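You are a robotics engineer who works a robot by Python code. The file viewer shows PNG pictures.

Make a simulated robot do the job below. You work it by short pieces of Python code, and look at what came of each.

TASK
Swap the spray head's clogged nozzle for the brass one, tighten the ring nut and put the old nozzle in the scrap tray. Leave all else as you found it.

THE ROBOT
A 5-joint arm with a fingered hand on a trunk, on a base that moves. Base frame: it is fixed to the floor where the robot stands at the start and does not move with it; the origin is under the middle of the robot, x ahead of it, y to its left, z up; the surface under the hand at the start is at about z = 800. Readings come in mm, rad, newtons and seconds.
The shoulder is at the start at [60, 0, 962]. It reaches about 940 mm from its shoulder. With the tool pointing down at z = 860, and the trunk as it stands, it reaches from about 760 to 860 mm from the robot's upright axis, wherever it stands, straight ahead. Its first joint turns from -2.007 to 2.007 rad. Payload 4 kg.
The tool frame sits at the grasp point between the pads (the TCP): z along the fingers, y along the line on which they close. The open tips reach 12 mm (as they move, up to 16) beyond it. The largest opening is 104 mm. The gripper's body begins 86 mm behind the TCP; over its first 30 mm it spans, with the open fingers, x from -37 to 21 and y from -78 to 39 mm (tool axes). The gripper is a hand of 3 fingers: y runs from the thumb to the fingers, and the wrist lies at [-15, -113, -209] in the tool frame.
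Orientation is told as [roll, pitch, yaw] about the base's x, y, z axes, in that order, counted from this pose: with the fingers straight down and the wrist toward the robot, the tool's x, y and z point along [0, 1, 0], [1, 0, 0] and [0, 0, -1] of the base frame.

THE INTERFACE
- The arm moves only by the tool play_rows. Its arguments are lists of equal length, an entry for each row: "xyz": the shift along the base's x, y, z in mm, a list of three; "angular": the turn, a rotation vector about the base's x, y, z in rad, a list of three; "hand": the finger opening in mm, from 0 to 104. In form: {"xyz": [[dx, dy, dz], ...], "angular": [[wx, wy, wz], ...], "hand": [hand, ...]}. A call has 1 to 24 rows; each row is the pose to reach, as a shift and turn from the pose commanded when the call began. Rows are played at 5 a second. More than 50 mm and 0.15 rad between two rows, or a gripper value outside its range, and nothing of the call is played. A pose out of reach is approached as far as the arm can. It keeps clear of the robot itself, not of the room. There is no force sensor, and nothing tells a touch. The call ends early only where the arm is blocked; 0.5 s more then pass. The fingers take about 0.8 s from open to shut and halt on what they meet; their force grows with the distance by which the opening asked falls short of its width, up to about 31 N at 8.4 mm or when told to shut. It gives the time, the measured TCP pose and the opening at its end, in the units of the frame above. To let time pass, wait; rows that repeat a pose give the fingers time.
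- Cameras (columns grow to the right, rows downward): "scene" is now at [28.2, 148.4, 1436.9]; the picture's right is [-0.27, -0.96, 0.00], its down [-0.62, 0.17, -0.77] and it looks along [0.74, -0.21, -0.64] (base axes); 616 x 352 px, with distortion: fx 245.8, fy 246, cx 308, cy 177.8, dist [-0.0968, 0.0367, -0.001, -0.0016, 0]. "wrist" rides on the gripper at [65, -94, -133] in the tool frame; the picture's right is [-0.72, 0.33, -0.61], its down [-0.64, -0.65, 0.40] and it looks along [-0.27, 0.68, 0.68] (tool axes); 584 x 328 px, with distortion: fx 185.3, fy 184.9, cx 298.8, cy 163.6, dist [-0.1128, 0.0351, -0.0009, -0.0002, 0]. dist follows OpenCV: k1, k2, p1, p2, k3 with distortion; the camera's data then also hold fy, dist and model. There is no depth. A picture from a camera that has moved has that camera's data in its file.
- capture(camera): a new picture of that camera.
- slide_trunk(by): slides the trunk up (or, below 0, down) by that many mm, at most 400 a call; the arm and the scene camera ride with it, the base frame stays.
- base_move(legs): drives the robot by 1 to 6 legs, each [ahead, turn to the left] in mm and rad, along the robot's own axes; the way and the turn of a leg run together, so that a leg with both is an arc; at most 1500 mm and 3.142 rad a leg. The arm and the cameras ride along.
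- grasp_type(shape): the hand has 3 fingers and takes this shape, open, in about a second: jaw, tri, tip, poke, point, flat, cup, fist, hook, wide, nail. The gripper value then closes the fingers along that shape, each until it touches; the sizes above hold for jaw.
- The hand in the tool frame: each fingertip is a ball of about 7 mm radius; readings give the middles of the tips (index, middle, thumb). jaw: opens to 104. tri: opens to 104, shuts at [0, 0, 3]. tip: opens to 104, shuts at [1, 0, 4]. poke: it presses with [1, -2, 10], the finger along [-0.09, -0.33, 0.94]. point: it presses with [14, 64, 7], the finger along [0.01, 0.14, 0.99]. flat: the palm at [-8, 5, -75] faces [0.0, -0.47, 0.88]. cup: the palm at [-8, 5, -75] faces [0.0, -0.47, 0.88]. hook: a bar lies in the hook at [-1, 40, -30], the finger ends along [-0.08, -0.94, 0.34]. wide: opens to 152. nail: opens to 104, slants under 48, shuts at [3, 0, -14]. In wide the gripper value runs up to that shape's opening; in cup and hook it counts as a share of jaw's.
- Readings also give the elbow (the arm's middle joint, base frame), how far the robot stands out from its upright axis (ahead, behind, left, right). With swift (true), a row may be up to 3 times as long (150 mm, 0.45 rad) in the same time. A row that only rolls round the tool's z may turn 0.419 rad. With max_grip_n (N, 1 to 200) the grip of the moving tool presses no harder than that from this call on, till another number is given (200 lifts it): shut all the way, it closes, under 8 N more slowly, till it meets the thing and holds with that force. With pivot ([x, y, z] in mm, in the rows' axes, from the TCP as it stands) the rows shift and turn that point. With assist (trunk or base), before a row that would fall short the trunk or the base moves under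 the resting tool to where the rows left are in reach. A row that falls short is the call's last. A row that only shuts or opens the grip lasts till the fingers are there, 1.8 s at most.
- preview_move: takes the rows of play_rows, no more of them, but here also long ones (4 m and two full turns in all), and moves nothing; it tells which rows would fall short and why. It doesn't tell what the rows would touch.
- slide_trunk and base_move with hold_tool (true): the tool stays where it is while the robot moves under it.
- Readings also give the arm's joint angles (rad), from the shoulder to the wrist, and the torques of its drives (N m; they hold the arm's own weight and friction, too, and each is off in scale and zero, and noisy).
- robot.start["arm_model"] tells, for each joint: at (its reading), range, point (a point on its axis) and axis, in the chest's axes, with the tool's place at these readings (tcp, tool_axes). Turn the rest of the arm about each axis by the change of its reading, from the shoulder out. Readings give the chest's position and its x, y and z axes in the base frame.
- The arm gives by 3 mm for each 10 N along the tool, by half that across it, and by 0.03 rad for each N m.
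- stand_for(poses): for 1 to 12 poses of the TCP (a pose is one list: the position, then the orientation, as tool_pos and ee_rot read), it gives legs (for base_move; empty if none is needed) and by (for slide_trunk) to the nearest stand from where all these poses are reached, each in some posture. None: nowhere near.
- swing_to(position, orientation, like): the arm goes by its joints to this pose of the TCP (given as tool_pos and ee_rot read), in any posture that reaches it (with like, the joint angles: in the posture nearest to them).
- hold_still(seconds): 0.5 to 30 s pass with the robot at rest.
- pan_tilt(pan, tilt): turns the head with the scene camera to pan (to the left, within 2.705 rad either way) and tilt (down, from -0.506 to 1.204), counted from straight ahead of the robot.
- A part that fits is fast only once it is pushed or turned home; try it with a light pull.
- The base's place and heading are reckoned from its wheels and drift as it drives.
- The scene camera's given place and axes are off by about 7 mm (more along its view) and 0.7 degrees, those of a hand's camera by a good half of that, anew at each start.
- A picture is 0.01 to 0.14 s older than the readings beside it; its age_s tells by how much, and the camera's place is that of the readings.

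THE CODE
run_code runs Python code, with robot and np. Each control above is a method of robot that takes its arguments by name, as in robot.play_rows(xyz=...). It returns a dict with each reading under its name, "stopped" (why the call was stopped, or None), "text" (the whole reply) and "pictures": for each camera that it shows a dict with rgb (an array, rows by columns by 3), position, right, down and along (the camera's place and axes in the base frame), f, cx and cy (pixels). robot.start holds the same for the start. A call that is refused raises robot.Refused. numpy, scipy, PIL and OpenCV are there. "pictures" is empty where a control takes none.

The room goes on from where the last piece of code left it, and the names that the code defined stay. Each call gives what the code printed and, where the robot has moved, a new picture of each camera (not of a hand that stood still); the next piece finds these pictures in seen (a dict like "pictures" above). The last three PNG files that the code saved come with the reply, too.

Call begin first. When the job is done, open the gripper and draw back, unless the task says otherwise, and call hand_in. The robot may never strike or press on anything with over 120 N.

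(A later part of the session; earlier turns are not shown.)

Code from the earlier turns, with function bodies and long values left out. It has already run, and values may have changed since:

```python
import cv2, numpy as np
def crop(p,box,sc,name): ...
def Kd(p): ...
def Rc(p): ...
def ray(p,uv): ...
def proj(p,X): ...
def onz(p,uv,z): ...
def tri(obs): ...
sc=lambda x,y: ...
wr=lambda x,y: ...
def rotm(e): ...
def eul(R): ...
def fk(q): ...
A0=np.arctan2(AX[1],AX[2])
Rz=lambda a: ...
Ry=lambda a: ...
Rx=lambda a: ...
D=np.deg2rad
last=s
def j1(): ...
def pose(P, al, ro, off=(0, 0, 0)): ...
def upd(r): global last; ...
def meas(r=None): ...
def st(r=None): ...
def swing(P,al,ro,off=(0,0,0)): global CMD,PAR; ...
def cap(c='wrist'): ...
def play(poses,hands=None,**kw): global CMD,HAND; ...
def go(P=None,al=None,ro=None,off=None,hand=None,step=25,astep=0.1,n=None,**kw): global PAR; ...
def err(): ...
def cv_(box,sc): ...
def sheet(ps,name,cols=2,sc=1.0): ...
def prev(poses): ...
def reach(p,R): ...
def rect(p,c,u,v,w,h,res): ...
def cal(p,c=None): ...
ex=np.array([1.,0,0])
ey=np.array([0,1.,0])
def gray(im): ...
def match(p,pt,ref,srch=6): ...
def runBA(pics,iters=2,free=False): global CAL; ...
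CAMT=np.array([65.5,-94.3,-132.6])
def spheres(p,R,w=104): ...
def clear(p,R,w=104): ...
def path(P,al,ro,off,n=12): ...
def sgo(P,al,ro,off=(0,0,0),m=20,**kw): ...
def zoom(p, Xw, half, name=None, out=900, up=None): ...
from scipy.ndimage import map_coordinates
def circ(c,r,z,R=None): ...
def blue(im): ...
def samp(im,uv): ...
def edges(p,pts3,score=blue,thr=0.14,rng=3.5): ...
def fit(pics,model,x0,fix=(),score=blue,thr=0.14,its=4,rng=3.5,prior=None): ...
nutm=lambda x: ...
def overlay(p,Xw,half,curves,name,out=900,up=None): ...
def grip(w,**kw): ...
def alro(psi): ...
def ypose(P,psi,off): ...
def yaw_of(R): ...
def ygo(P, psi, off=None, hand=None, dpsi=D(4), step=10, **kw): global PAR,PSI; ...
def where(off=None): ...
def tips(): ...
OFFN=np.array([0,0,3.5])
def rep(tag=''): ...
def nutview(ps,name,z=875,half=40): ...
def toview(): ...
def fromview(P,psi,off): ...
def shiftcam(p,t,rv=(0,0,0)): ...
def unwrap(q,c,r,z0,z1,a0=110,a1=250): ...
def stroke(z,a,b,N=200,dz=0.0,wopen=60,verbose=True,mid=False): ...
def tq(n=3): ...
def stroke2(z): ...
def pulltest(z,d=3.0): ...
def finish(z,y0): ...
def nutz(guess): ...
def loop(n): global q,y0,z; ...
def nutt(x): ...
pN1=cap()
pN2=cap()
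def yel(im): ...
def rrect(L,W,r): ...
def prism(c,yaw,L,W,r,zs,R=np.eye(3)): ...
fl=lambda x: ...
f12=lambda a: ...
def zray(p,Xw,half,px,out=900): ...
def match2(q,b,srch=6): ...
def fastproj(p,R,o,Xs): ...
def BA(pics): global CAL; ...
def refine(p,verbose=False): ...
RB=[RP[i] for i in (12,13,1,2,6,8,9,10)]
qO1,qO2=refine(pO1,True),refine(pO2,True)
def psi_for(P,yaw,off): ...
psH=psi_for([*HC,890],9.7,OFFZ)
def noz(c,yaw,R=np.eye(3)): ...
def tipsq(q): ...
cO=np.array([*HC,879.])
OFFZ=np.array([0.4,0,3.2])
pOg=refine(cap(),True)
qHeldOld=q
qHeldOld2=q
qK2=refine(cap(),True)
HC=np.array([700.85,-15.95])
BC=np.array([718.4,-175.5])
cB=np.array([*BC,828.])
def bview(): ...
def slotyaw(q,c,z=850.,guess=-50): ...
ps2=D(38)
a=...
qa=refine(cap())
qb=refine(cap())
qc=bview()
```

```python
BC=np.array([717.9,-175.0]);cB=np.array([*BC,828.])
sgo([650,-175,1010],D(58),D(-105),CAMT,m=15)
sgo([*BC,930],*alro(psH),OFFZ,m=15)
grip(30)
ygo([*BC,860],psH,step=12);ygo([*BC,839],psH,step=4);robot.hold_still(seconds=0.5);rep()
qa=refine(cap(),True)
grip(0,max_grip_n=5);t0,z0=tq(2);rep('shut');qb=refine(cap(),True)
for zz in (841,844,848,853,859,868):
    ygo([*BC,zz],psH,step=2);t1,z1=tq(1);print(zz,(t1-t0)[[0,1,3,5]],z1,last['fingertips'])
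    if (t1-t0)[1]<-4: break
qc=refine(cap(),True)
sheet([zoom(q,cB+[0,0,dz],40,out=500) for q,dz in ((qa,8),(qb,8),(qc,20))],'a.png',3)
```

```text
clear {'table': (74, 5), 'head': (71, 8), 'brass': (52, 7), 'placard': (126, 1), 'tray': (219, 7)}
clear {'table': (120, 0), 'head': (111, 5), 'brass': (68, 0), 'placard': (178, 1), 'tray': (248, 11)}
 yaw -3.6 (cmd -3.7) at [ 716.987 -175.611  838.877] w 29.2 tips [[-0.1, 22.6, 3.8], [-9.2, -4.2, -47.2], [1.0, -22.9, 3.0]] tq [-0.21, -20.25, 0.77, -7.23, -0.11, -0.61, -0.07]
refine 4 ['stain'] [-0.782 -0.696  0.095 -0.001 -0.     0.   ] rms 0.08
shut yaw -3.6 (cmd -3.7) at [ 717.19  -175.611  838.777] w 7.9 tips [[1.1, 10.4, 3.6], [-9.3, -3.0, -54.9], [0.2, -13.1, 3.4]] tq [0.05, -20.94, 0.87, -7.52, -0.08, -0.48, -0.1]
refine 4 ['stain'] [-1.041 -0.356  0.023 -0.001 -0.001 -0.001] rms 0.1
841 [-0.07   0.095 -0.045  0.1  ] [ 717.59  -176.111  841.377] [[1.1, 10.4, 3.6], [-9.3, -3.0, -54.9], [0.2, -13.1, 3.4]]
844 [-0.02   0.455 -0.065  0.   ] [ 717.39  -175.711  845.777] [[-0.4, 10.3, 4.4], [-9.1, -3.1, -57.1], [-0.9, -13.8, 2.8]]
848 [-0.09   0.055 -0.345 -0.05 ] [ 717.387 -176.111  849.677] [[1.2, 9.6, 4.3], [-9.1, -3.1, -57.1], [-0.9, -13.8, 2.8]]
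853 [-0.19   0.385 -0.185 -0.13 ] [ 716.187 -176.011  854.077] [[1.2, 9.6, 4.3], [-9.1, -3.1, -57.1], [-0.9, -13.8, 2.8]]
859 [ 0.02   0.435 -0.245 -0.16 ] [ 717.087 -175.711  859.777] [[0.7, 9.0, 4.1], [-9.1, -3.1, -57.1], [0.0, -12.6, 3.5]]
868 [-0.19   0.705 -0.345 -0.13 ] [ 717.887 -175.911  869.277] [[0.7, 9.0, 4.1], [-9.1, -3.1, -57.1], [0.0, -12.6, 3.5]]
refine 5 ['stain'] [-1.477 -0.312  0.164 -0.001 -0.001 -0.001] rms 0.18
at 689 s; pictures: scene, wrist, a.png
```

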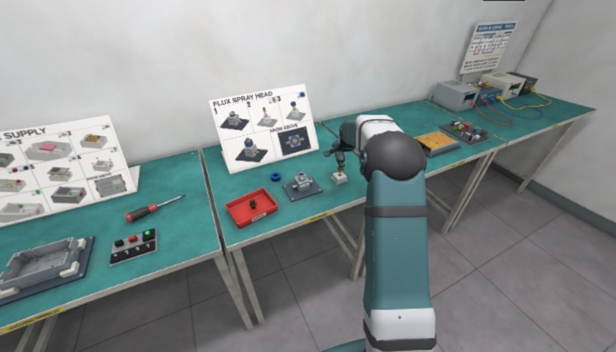

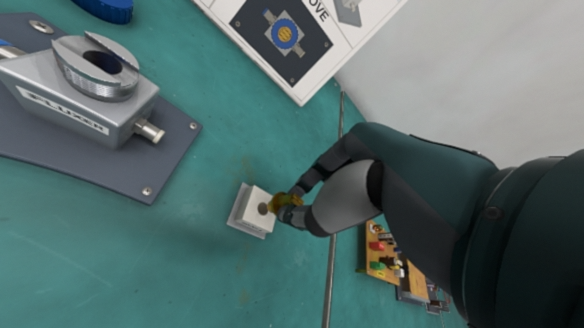

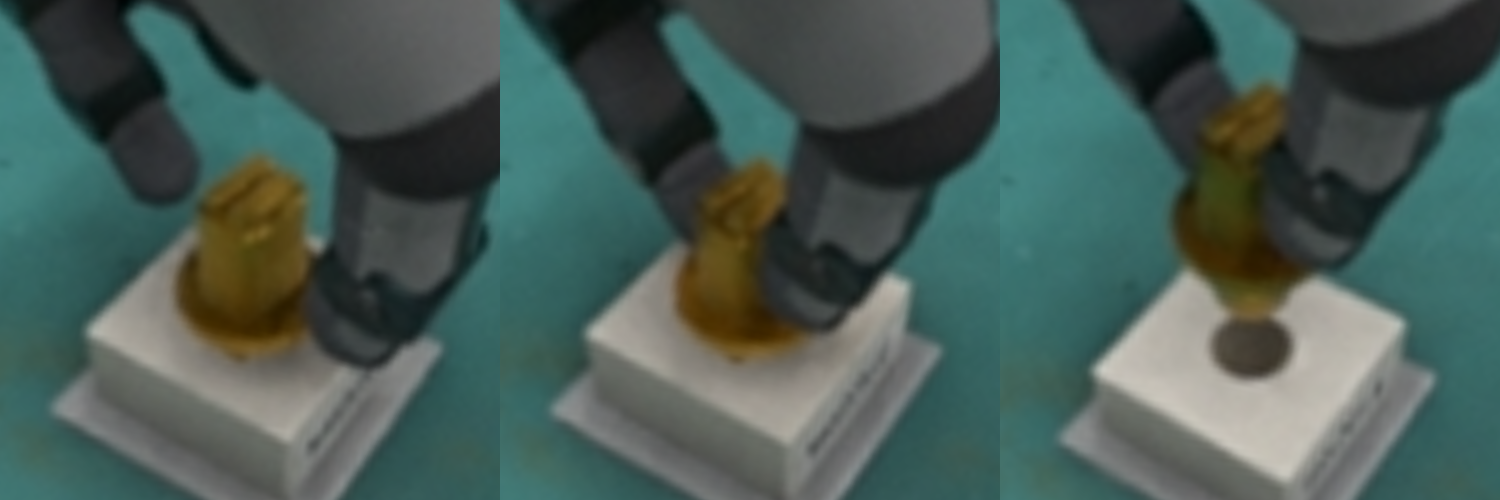

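```python
ygo([*BC,935],psH,step=8);ygo([*HC,935],psH,step=10);ygo([*HC,920],psH,step=3);robot.hold_still(seconds=1)
q=refine(cap(),True);rep()
c9=np.array([*HC,909.])
def noz2(c,yaw,R=np.eye(3)):
    return noz(c,yaw,R)+[circ(c,6.2,-18,R)[::3],prism(c,yaw,22,13,0.3,[-7],R)[::7]]
sheet([overlay(r_,np.array([*HC,897]),35,noz2(c9,D(99.7))+[circ(HC,7,872)[::2]],None,650) for r_ in (qHeldOld,q)],'a.png')
sheet([zoom(r_,np.array([*HC,897]),35,None,650) for r_ in (qHeldOld,q)],'b.png')
```

```text
refine 16 ['scrFL', 'scrFR', 'scrBL', 'smudge'] [ 0.444 -0.867 -0.186 -0.     0.     0.   ] rms 0.3
 yaw 9.9 (cmd 9.7) at [701.008 -15.805 921.077] w 5.2 tips [[0.7, 9.5, 5.4], [-9.1, -3.1, -57.1], [0.2, -12.4, 3.0]] tq [-0.44, -17.62, 0.74, -7.92, -0.1, -0.72, -0.04]
at 698 s; pictures: scene, wrist, a.png, b.png
```

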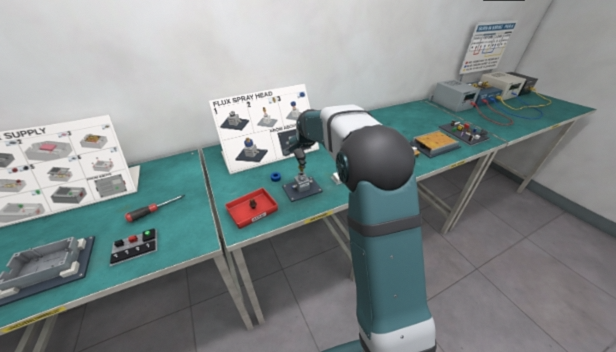

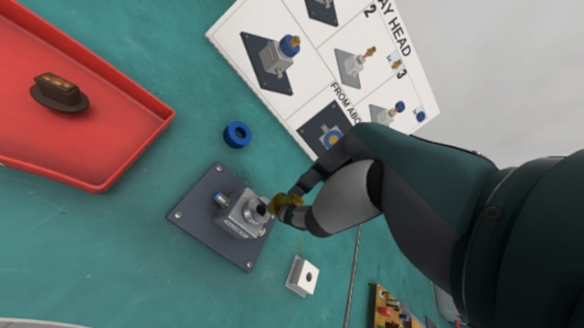

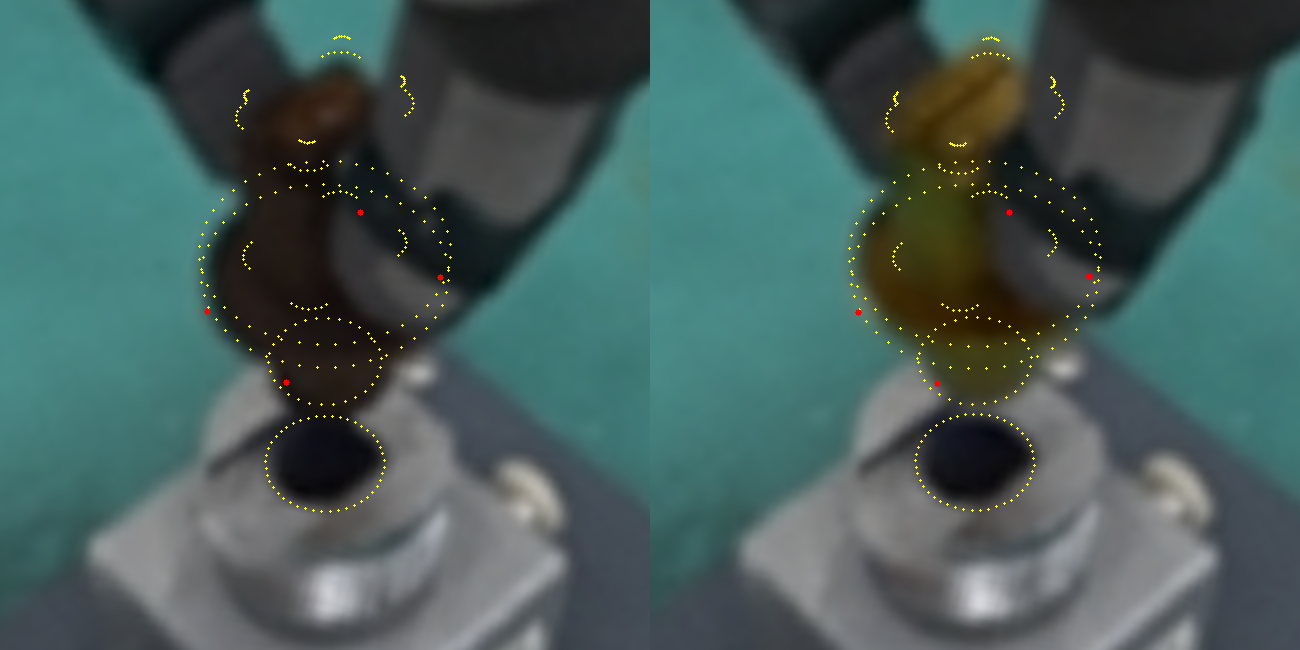

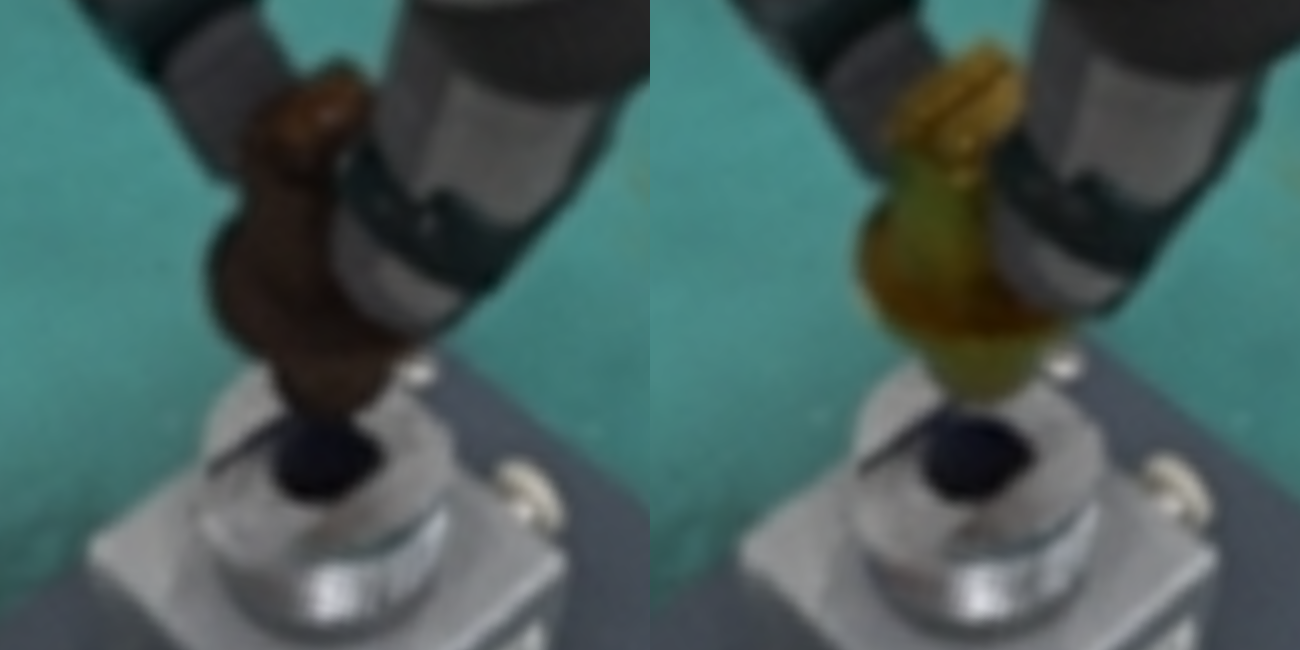

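```python
ygo([*HC,912],psH,step=2);t0,z0=tq(3);print(t0,z0)
qs=[]
for zz in [909,907,905,903.5,902,900,898,896,894.5,893,891.5,890,888.5,887]:
    ygo([*HC,zz],psH,step=2);t1,z1=tq(1);print(zz,(t1-t0)[[0,1,3,5]],z1,last['fingertips'])
    if zz in(905,): qs.append(refine(cap()))
    if (t1-t0)[5]>0.2: break
qs.append(refine(cap(),True))
sheet([zoom(r_,np.array([*HC,882]),35,None,600) for r_ in qs+[pOg]],'a.png',3,0.85)
```

```text
[ -0.037 -18.233   0.783  -7.873  -0.097  -0.617  -0.07 ] [701.308 -16.105 913.477]
909 [-0.013 -0.107 -0.057 -0.003] [700.308 -17.205 909.977] [[0.7, 9.5, 5.4], [-9.1, -3.1, -57.1], [0.8, -12.9, 3.2]]
907 [-0.083 -0.157 -0.007 -0.003] [701.508 -16.105 907.677] [[0.7, 9.5, 5.4], [-9.1, -3.1, -57.1], [-1.6, -12.3, 3.7]]
905 [-0.133 -0.177  0.003 -0.003] [701.508 -15.905 906.477] [[0.7, 9.5, 5.4], [-9.1, -3.1, -57.1], [-1.6, -12.3, 3.7]]
903.5 [-0.053 -0.017 -0.087 -0.023] [701.308 -15.805 904.677] [[0.7, 9.5, 5.4], [-9.1, -3.1, -57.1], [-0.6, -13.6, 2.9]]
902 [-0.073 -0.237  0.083 -0.003] [702.808 -16.605 902.977] [[0.7, 9.5, 5.4], [-9.1, -3.1, -57.1], [-0.6, -13.6, 2.9]]
900 [-0.063 -0.307  0.063  0.027] [701.608 -15.505 900.577] [[0.7, 9.5, 5.4], [-9.1, -3.1, -57.1], [-0.6, -13.6, 2.9]]
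898 [-0.073 -0.327 -0.047  0.007] [703.008 -16.305 898.977] [[0.7, 9.5, 5.4], [-9.1, -3.1, -57.1], [-0.6, -13.6, 2.9]]
896 [-0.043  0.043  0.163  0.087] [700.915 -16.104 897.377] [[0.7, 9.5, 5.4], [-9.1, -3.1, -57.1], [0.0, -12.6, 3.6]]
894.5 [-0.173 -0.257  0.223  0.107] [701.515 -16.004 895.577] [[0.7, 9.5, 5.4], [-9.1, -3.1, -57.1], [0.0, -12.6, 3.6]]
893 [-0.043 -0.257  0.233  0.067] [701.715 -15.204 894.377] [[0.7, 9.5, 5.4], [-9.1, -3.1, -57.1], [0.0, -12.6, 3.6]]
891.5 [-0.083  0.243  0.743  0.267] [701.515 -16.804 892.477] [[0.7, 9.5, 5.4], [-9.1, -3.1, -57.1], [0.0, -12.6, 3.6]]
refine 14 ['scrFL', 'scrFR', 'scrBL'] [-0.334 -0.579  0.059  0.001  0.001  0.001] rms 0.07
at 712 s; pictures: scene, wrist, a.png
```

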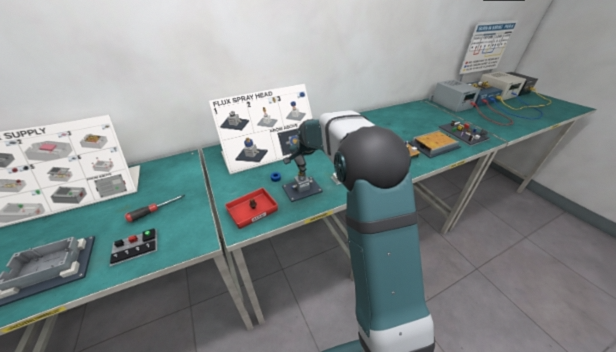

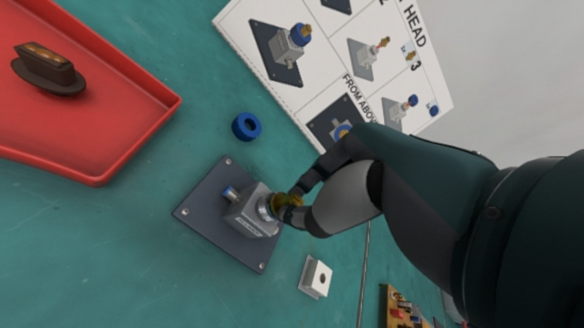

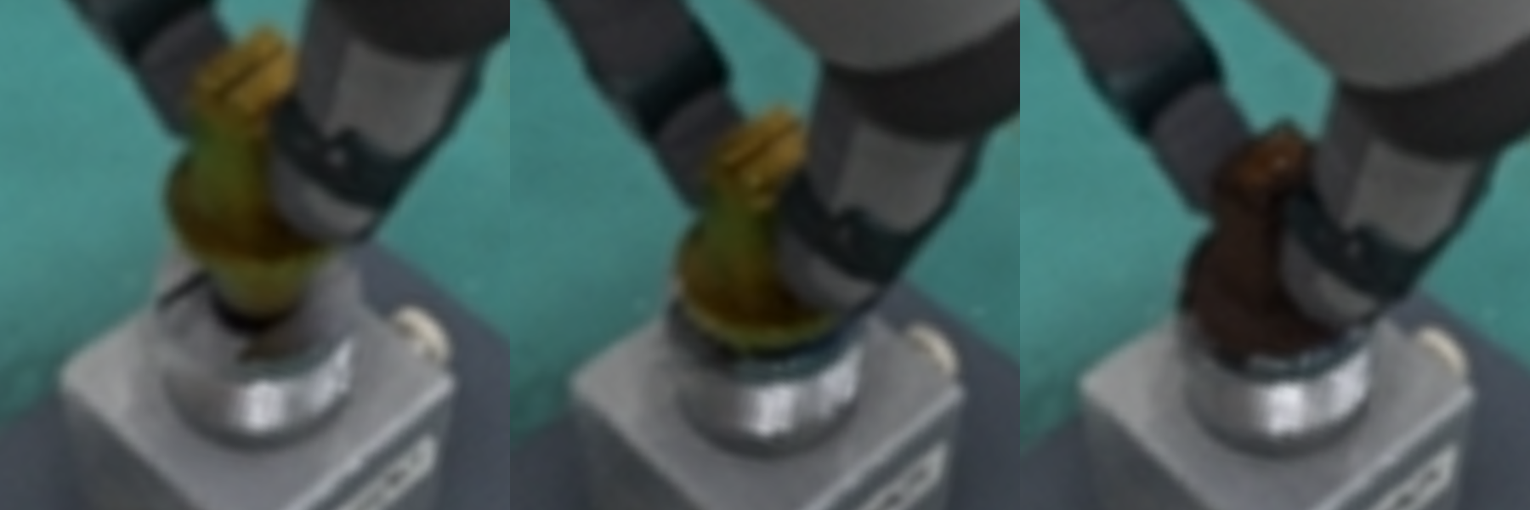

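```python
qs=[]
for a in (9.5,7.5,5.5,3.5,1.5):
    ygo([*HC,891],D(a),dpsi=D(1));t1,z1=tq(2);print(a,(t1-t0)[[0,1,3,5]],z1,last['fingertips']);qs.append(refine(cap()))
    if (t1-t0)[5]<0.13: break
sheet([zoom(r_,np.array([*HC,882]),30,None,500) for r_ in qs+[pOg]],'a.png',3)
```

```text
9.5 [ 0.007 -0.367  0.203  0.102] [701.701 -16.208 892.575] [[0.7, 9.5, 5.4], [-9.1, -3.1, -57.1], [-0.6, -12.7, 3.0]]
at 714 s; pictures: scene, wrist, a.png
```

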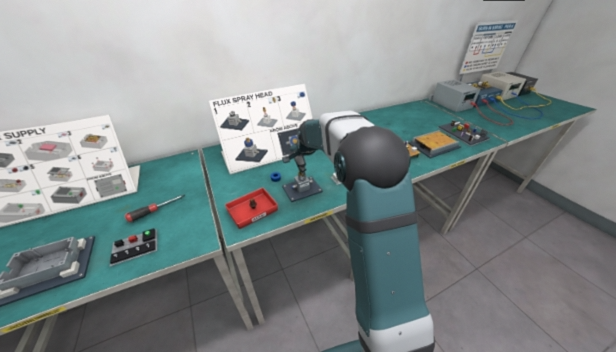

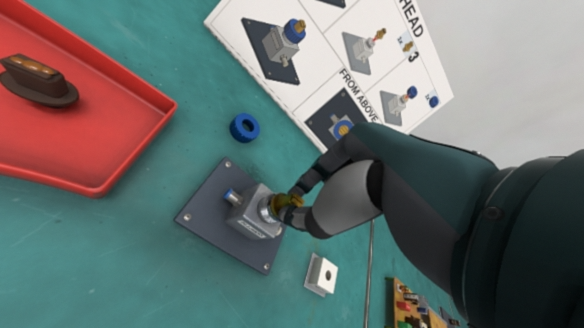

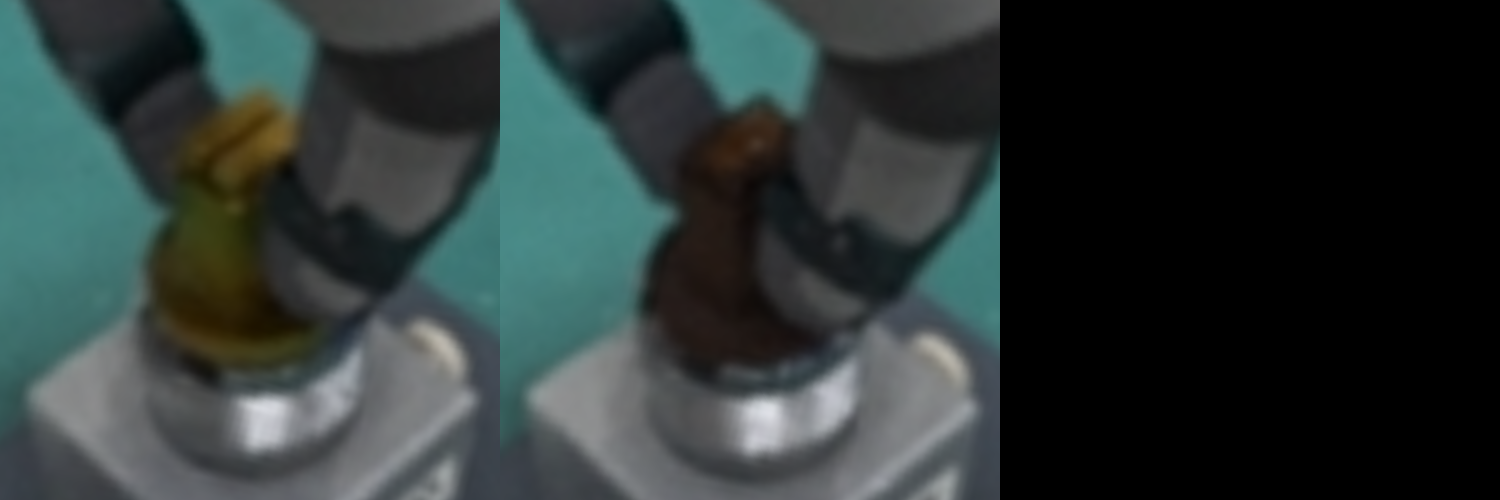

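```python
for zz in [890,889,888,887,886]:
    ygo([*HC,zz],D(9.5));t1,z1=tq(2);print(zz,(t1-t0)[[0,1,3,5]],z1,last['fingertips'])
    if (t1-t0)[5]>0.35: break
qs=[refine(cap())]
sheet([zoom(r_,np.array([*HC,882]),30,None,600) for r_ in qs+[pOg]],'a.png',2)
```

```text
890 [-0.228 -0.012  0.588  0.302] [700.801 -15.955 891.825] [[1.1, 9.4, 4.0], [-9.1, -3.1, -57.1], [-0.5, -13.2, 2.7]]
889 [-0.198  0.018  0.538  0.192] [700.701 -16.005 891.075] [[1.1, 9.4, 4.0], [-9.1, -3.1, -57.1], [-0.5, -13.2, 2.7]]
888 [0.062 1.868 1.848 0.717] [701.902 -16.362 889.775] [[0.5, 10.1, 3.9], [-9.1, -3.1, -57.1], [-0.5, -13.3, 3.0]]
at 718 s; pictures: scene, wrist, a.png
```

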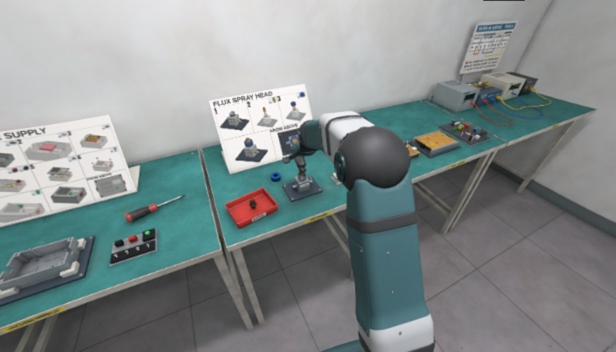

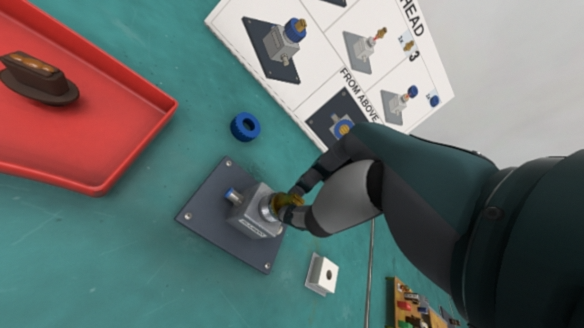

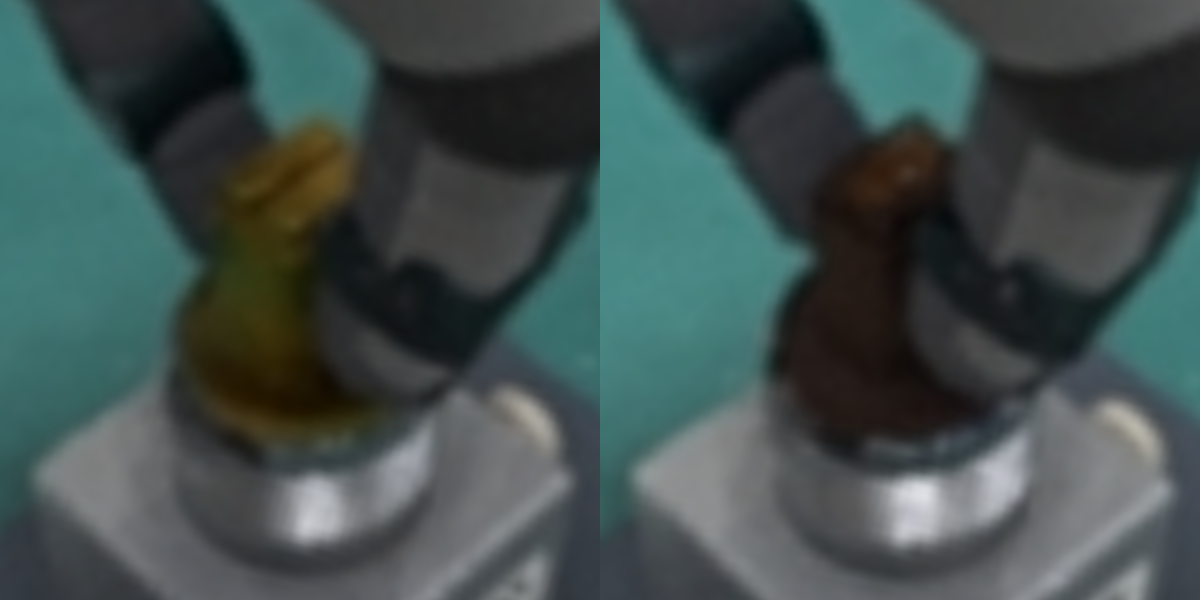

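```python
ygo([*HC,889],D(9.5));grip(18);grip(32);robot.hold_still(seconds=0.5)
ygo([*HC,915],D(9.5),step=6);ygo([*HC,960],D(9.5),step=15)
qS1=refine(toview(),True)
sgo([610,-75,935],D(72),D(-105),CAMT,step=15,m=15);robot.hold_still(seconds=0.5);qS2=refine(cap(),True)
sheet([overlay(q,cO+[0,0,3],28,noz(cO,D(99.7)),None,600) for q in (qO1,qS1,qO2,qS2)],'a.png')
```

```text
clear {'table': (157, 0), 'head': (57, 0), 'brass': (155, 2), 'placard': (212, 0), 'tray': (165, 0)}
clear {'table': (100, 11), 'head': (28, 7), 'brass': (153, 11), 'placard': (177, 0), 'tray': (94, 5)}
refine 14 [] [ 0.615 -0.265  0.018  0.001 -0.001  0.   ] rms 0.46
clear {'table': (101, 11), 'head': (19, 5), 'brass': (116, 6), 'placard': (165, 0), 'tray': (95, 5)}
refine 10 [] [-0.939  0.418 -0.392  0.     0.     0.001] rms 0.17
at 737 s; pictures: scene, wrist, a.png
```

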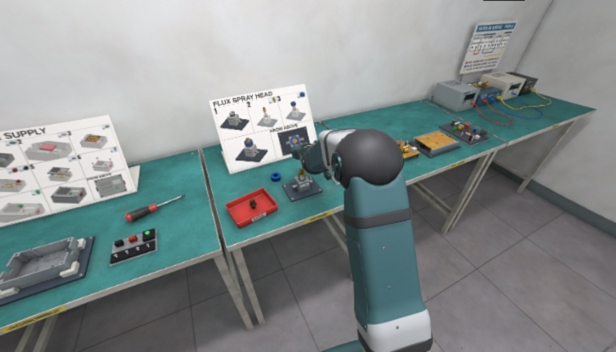

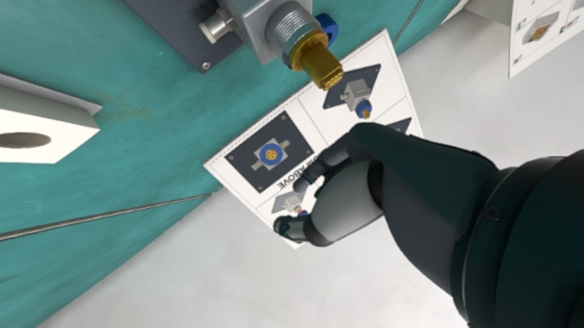

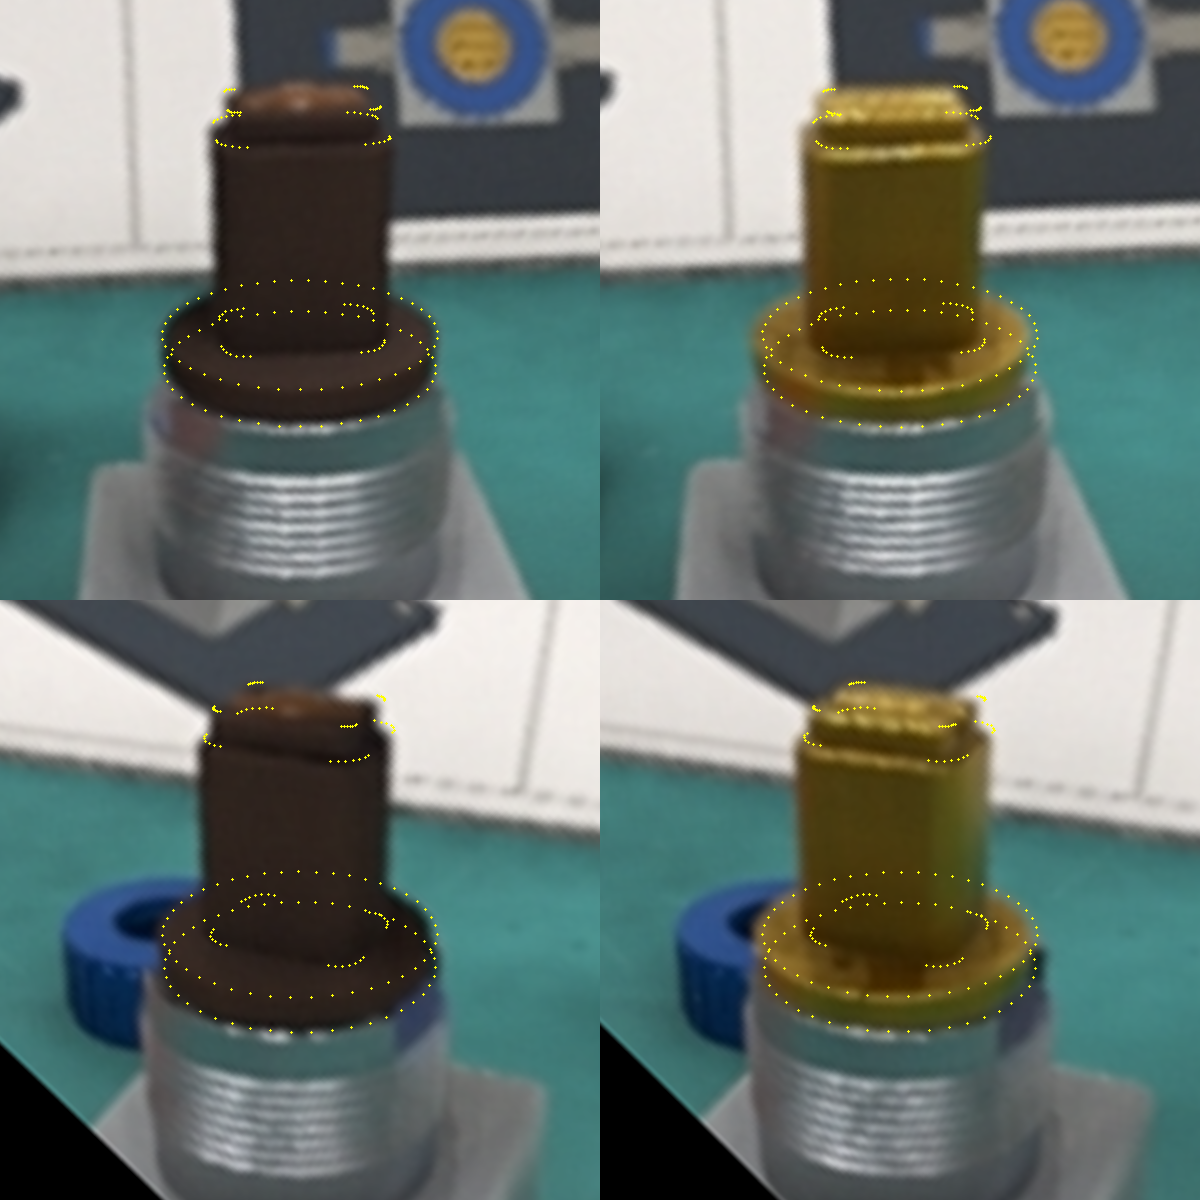

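```python
qq=[refine(pN1),refine(pN2),qK2,qHeldOld,qHeldOld2,pOg]
xn,e,n=fit(qq,nutm,[790,70,20,819,801],its=6);print(xn,e,n)
NS=xn[:2].copy()
sgo([600,-60,1010],D(80),D(-105),CAMT,m=15)
sgo([720,10,970],A0,0,OFFN,m=15)
upd(robot.grasp_type(shape='tri'));HAND=104;grip(60,max_grip_n=20)
ygo([*NS,950],0,step=20);ygo([*NS,835],0,step=15);ygo([*NS,811.5],0,step=4);robot.hold_still(seconds=0.5)
q=refine(cap(),True);rep()
overlay(q,[*NS,811],45,[nutm(xn)[::3],tips()],'a.png');
```

```text
[790.112  70.068  19.795 818.828 800.745] 0.28 [85, 88, 90, 92, 92, 92]
clear {'table': (115, 5), 'head': (25, 5), 'brass': (122, 11), 'placard': (170, 0), 'tray': (126, 5)}
clear {'table': (160, 1), 'head': (62, 1), 'brass': (177, 1), 'placard': (219, 0), 'tray': (152, 2)}
refine 8 [] [ 0.244 -0.069  0.267  0.     0.002  0.001] rms 0.14
 yaw 4.2 (cmd 4.2) at [788.8    68.903 812.4  ] w 59.4 tips [[8.6, 36.7, 4.5], [-9.2, 37.1, 3.8], [-0.2, -38.6, 3.2]] tq [-0.09, -22.52, 0.8, -7.54, -0.11, -0.63, -0.08]
at 753 s; pictures: scene, wrist, a.png
```

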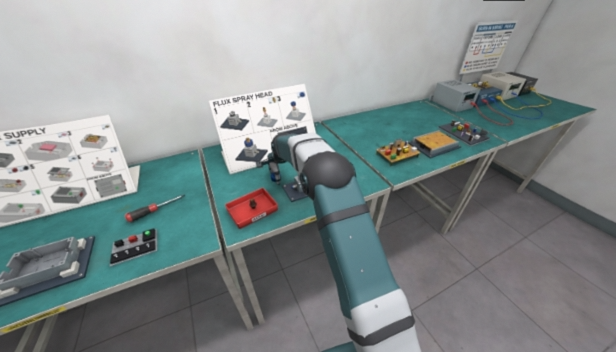

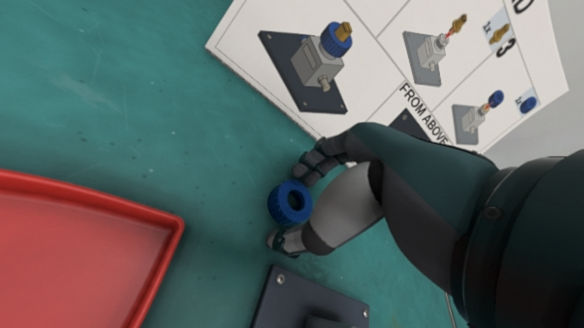

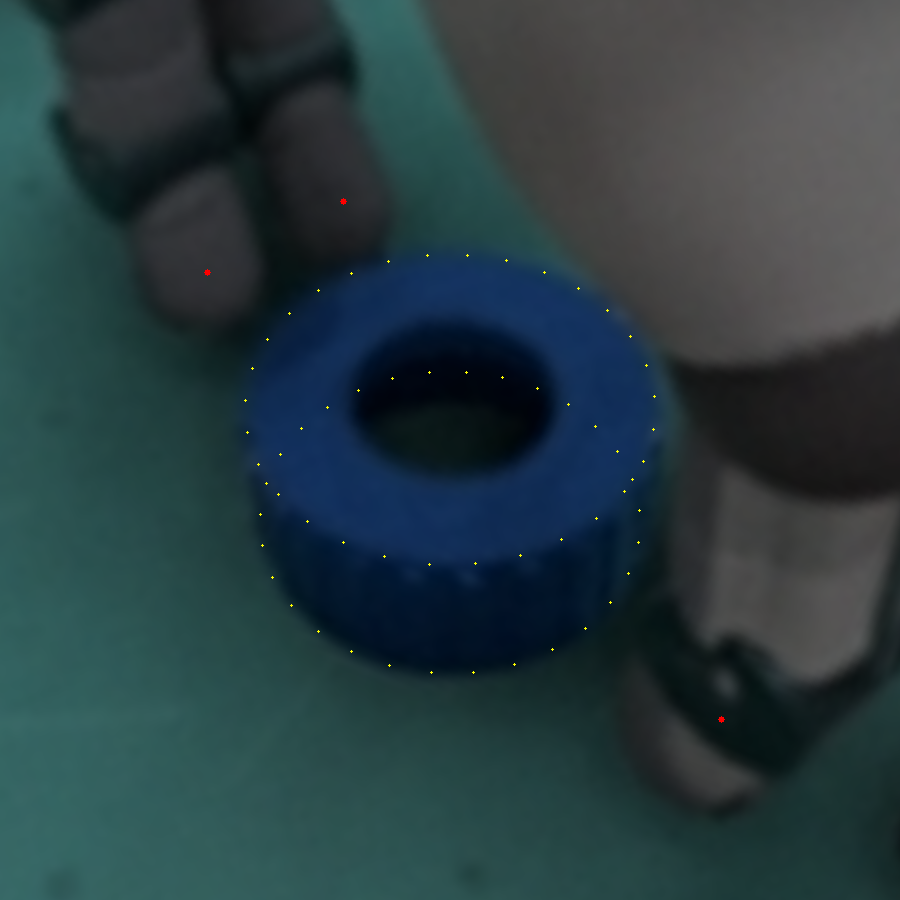

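```python
grip(0,max_grip_n=20);robot.hold_still(seconds=0.5);q0=refine(cap());rep('shut')
print(fit([q0],nutt,[*NS,809.8,0,0],fix=(2,),its=8))
ygo([*NS,825],0,step=4);ygo([*NS,935],0,step=15);ygo([*HC,935],0,step=12);ygo([*HC,918],0,step=4);robot.hold_still(seconds=1)
q=refine(cap(),True);rep()
x,e,n=fit([q],nutt,[*HC,916.3,0,0],fix=(2,),its=8);print(x,e,n)
x2,e,n=fit([q],nutt,[*HC,916.3,0,0],fix=(3,4),its=8);print(x2,e,n)
overlay(q,[*HC,900],45,[nutt(np.r_[HC,916.3,0,0])[::3],circ(HC,10,925.3)[::3]],'a.png');
```

```text
shut yaw 4.2 (cmd 4.2) at [788.9    68.903 812.6  ] w 30.0 tips [[8.4, 22.2, 3.5], [-9.0, 21.4, 4.0], [1.3, -24.9, 2.4]] tq [-0.15, -22.89, 0.77, -7.54, -0.1, -0.53, -0.1]
(array([788.607,  69.703, 809.8  ,  -0.008,  -0.018]), np.float64(0.39), [64])
refine 17 ['scrFL', 'scrFR', 'scrBL', 'smudge'] [ 0.536 -0.392 -0.005  0.001 -0.     0.   ] rms 0.08
 yaw -2.9 (cmd -2.8) at [700.793 -16.807 918.2  ] w 29.3 tips [[8.9, 21.1, 4.6], [-9.0, 21.4, 4.0], [1.3, -24.9, 2.4]] tq [-0.32, -17.54, 0.74, -7.77, -0.1, -0.66, -0.06]
[700.372 -16.472 916.3    -0.008  -0.013] 0.41 [67]
[700.907 -16.76  915.602   0.      0.   ] 0.41 [67]
at 763 s; pictures: scene, wrist, a.png
```

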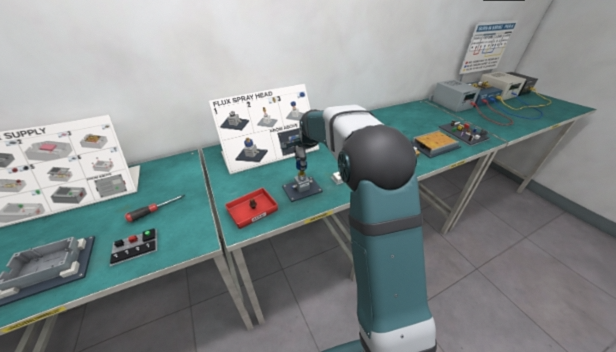

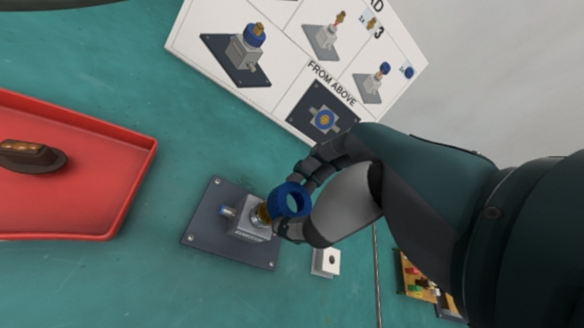

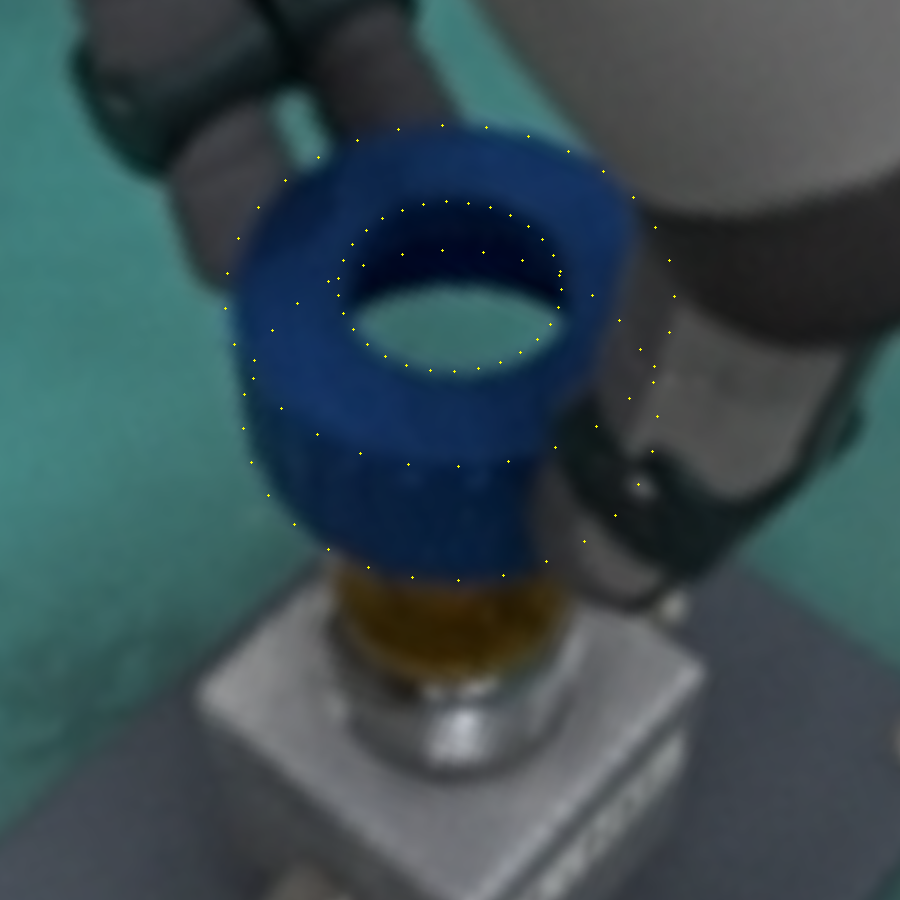

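```python
HN=HC+[0.3,0.7]
ygo([*HN,910],0,step=3);t0,z0=tq(3);print(t0,z0)
for zz in [905,901,899,897,895,892.5,890,888,886,884.5,883,882,881,880,879,878]:
    ygo([*HN,zz],0,step=2);t1,z1=tq(1);print(zz,(t1-t0)[[0,1,3,5]],z1)
    if (t1-t0)[5]>0.3: break
q=refine(cap(),True)
print(fit([q],nutt,[*HC,zz-1,0,0],fix=(0,),its=8))
zoom(q,[*HC,880],40,'a.png');
```

```text
[ -0.033 -18.13    0.74   -7.797  -0.08   -0.61   -0.083] [700.193 -15.5   910.333]
905 [-0.087 -0.21   0.007  0.02 ] [700.793 -15.6   904.7  ]
901 [-0.117 -0.46   0.007  0.   ] [701.693 -16.    900.7  ]
899 [-0.067 -0.22   0.037  0.03 ] [701.693 -16.4   899.7  ]
897 [-0.017 -0.23   0.007  0.   ] [700.393 -14.4   896.   ]
895 [-0.017 -0.27   0.037  0.01 ] [700.893 -14.4   895.7  ]
892.5 [-0.027 -0.28  -0.023  0.03 ] [702.993 -16.5   893.6  ]
890 [-0.037 -0.19   0.047  0.01 ] [701.893 -16.2   891.7  ]
888 [-0.027 -0.28   0.127  0.01 ] [701.193 -15.7   889.1  ]
886 [-0.097 -0.32   0.257 -0.03 ] [701.793 -17.1   887.9  ]
884.5 [ 0.003 -0.41   0.177  0.   ] [701.393 -15.5   884.7  ]
883 [-0.257 -0.34   0.087 -0.02 ] [701.493 -15.6   883.5  ]
882 [-0.177 -0.33   0.167  0.03 ] [701.193 -16.4   882.4  ]
881 [-0.347 -0.04   0.307  0.11 ] [701.393 -16.8   881.2  ]
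880 [-0.007  1.48   1.297  0.34 ] [701.393 -16.9   881.   ]
refine 15 ['scrFL', 'scrFR', 'scrBL', 'smudge'] [ 0.866 -0.206  0.623  0.    -0.001  0.001] rms 0.17
(array([700.85 , -16.519, 878.527,  -0.022,   0.004]), np.float64(0.33), [52])
at 782 s; pictures: scene, wrist, a.png
```

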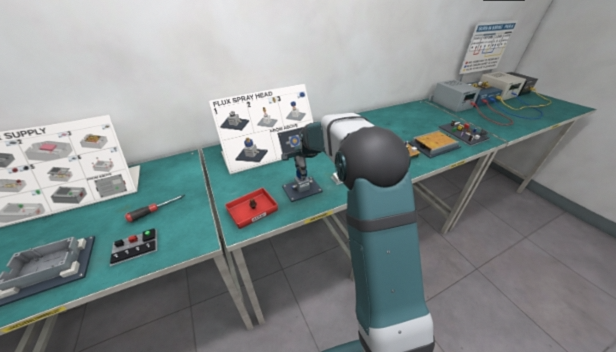

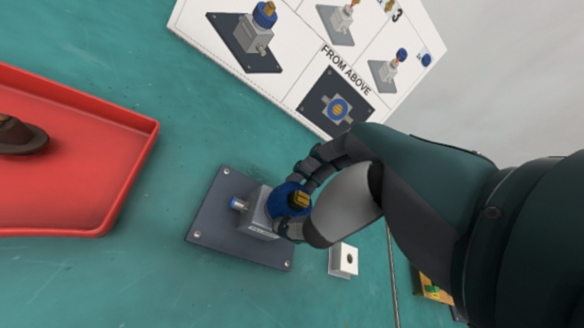

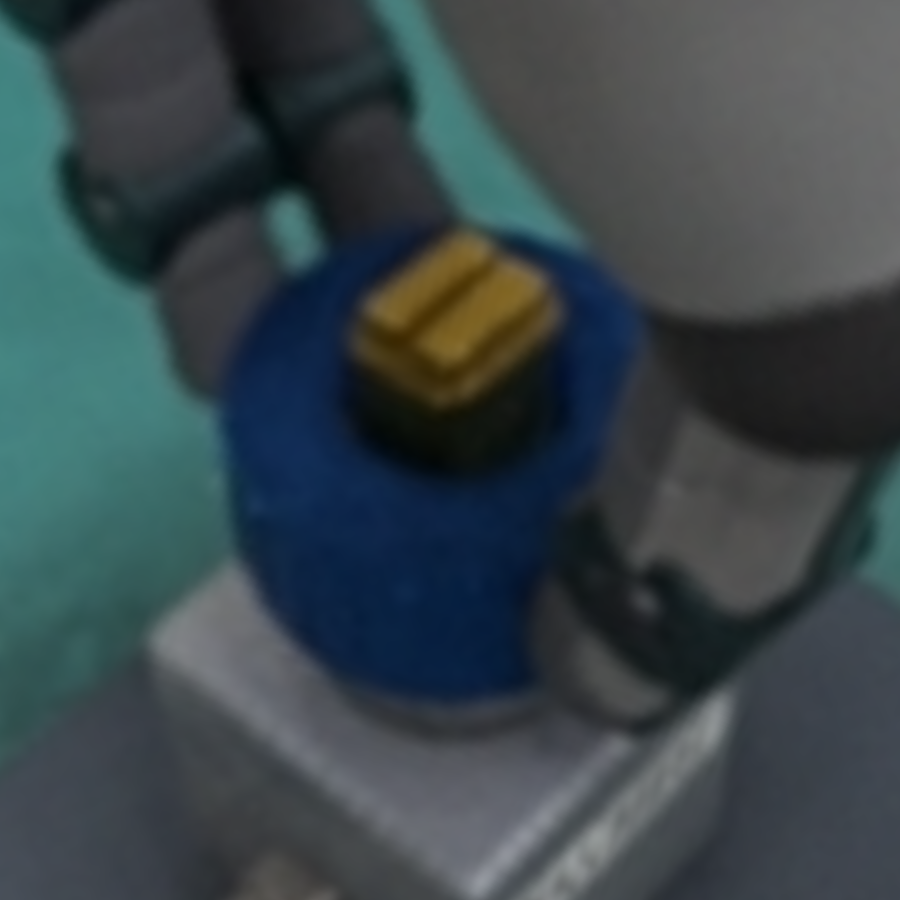

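```python
TURN2=[]
y0=yaw_of(meas()[1]);ygo([*HN,879.7],D(-5),dpsi=D(1.5));TURN2.append(yaw_of(meas()[1])-y0);rep('first');grip(54)
def cw(z,a,b,N,press=1.5,wopen=54,verbose=True,dpsi=2):
    ygo([*HC,z],D(a),dpsi=D(6),hand=wopen)
    grip(0,max_grip_n=N);y0=yaw_of(meas()[1]);t0=np.array(last['joint torques'])
    ygo([*HC,z-press],D(a));ygo([*HC,z-press],D(b),dpsi=D(dpsi))
    TURN2.append(yaw_of(meas()[1])-y0)
    if verbose: print('turn %.0f'%sum(TURN2),'dtq',(np.array(last['joint torques'])-t0)[[0,1,3,5,6]],where(),last['fingertips'])
for k in range(6):
    cw(879.5,4,-4,10);grip(54)
ygo([*HC,879],0);grip(0,max_grip_n=20);pulltest(879,3);zt,zb,e,q=nutz(5);print(zt,zb,e)
ygo([*HC,879],0);grip(54)
zoom(q,[*HC,880],40,'a.png');
```

```text
first yaw -8.1 (cmd -8.1) at [701.339 -15.176 881.007] w 28.9 tips [[8.6, 21.3, 4.3], [-9.2, 22.5, 4.1], [-0.5, -24.9, 2.9]] tq [-0.66, -16.69, 0.8, -6.03, -0.08, -0.18, -0.03]
turn -14 dtq [0.89 0.8  0.67 0.47 0.04] [701.924 -17.03  879.004] [[10.3, 21.5, 4.2], [-9.0, 22.1, 3.7], [-0.9, -26.3, 3.2]]
turn -22 dtq [0.8  3.03 1.1  0.54 0.01] [701.134 -15.935 880.304] [[7.5, 23.1, 3.9], [-8.8, 23.1, 4.5], [0.1, -25.5, 2.9]]
turn -30 dtq [-0.29  1.96  1.14  0.53  0.05] [702.42  -18.033 879.904] [[8.7, 22.1, 4.3], [-8.2, 21.9, 3.9], [0.0, -25.8, 2.4]]
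turn -39 dtq [ 2.02  2.24  1.73  0.79 -0.1 ] [701.436 -16.321 880.005] [[9.5, 22.2, 4.1], [-9.1, 21.9, 4.0], [-0.5, -25.1, 3.2]]
turn -47 dtq [-0.74  2.3   1.72  0.56  0.06] [700.925 -17.423 880.005] [[9.4, 20.6, 4.0], [-8.9, 21.8, 4.0], [-0.1, -25.6, 2.6]]
turn -56 dtq [0.93 2.69 1.95 0.92 0.02] [701.131 -16.128 880.404] [[9.0, 22.3, 3.0], [-8.8, 21.7, 4.3], [0.3, -25.0, 3.5]]
  pull: dtq2 -4.24 dtq4 -3.27 dz 2.60 w 30.0 [701.11  -15.757 881.1  ]
887.0211204844793 870.1970068480866 0.49
at 820 s; pictures: scene, wrist, a.png
```

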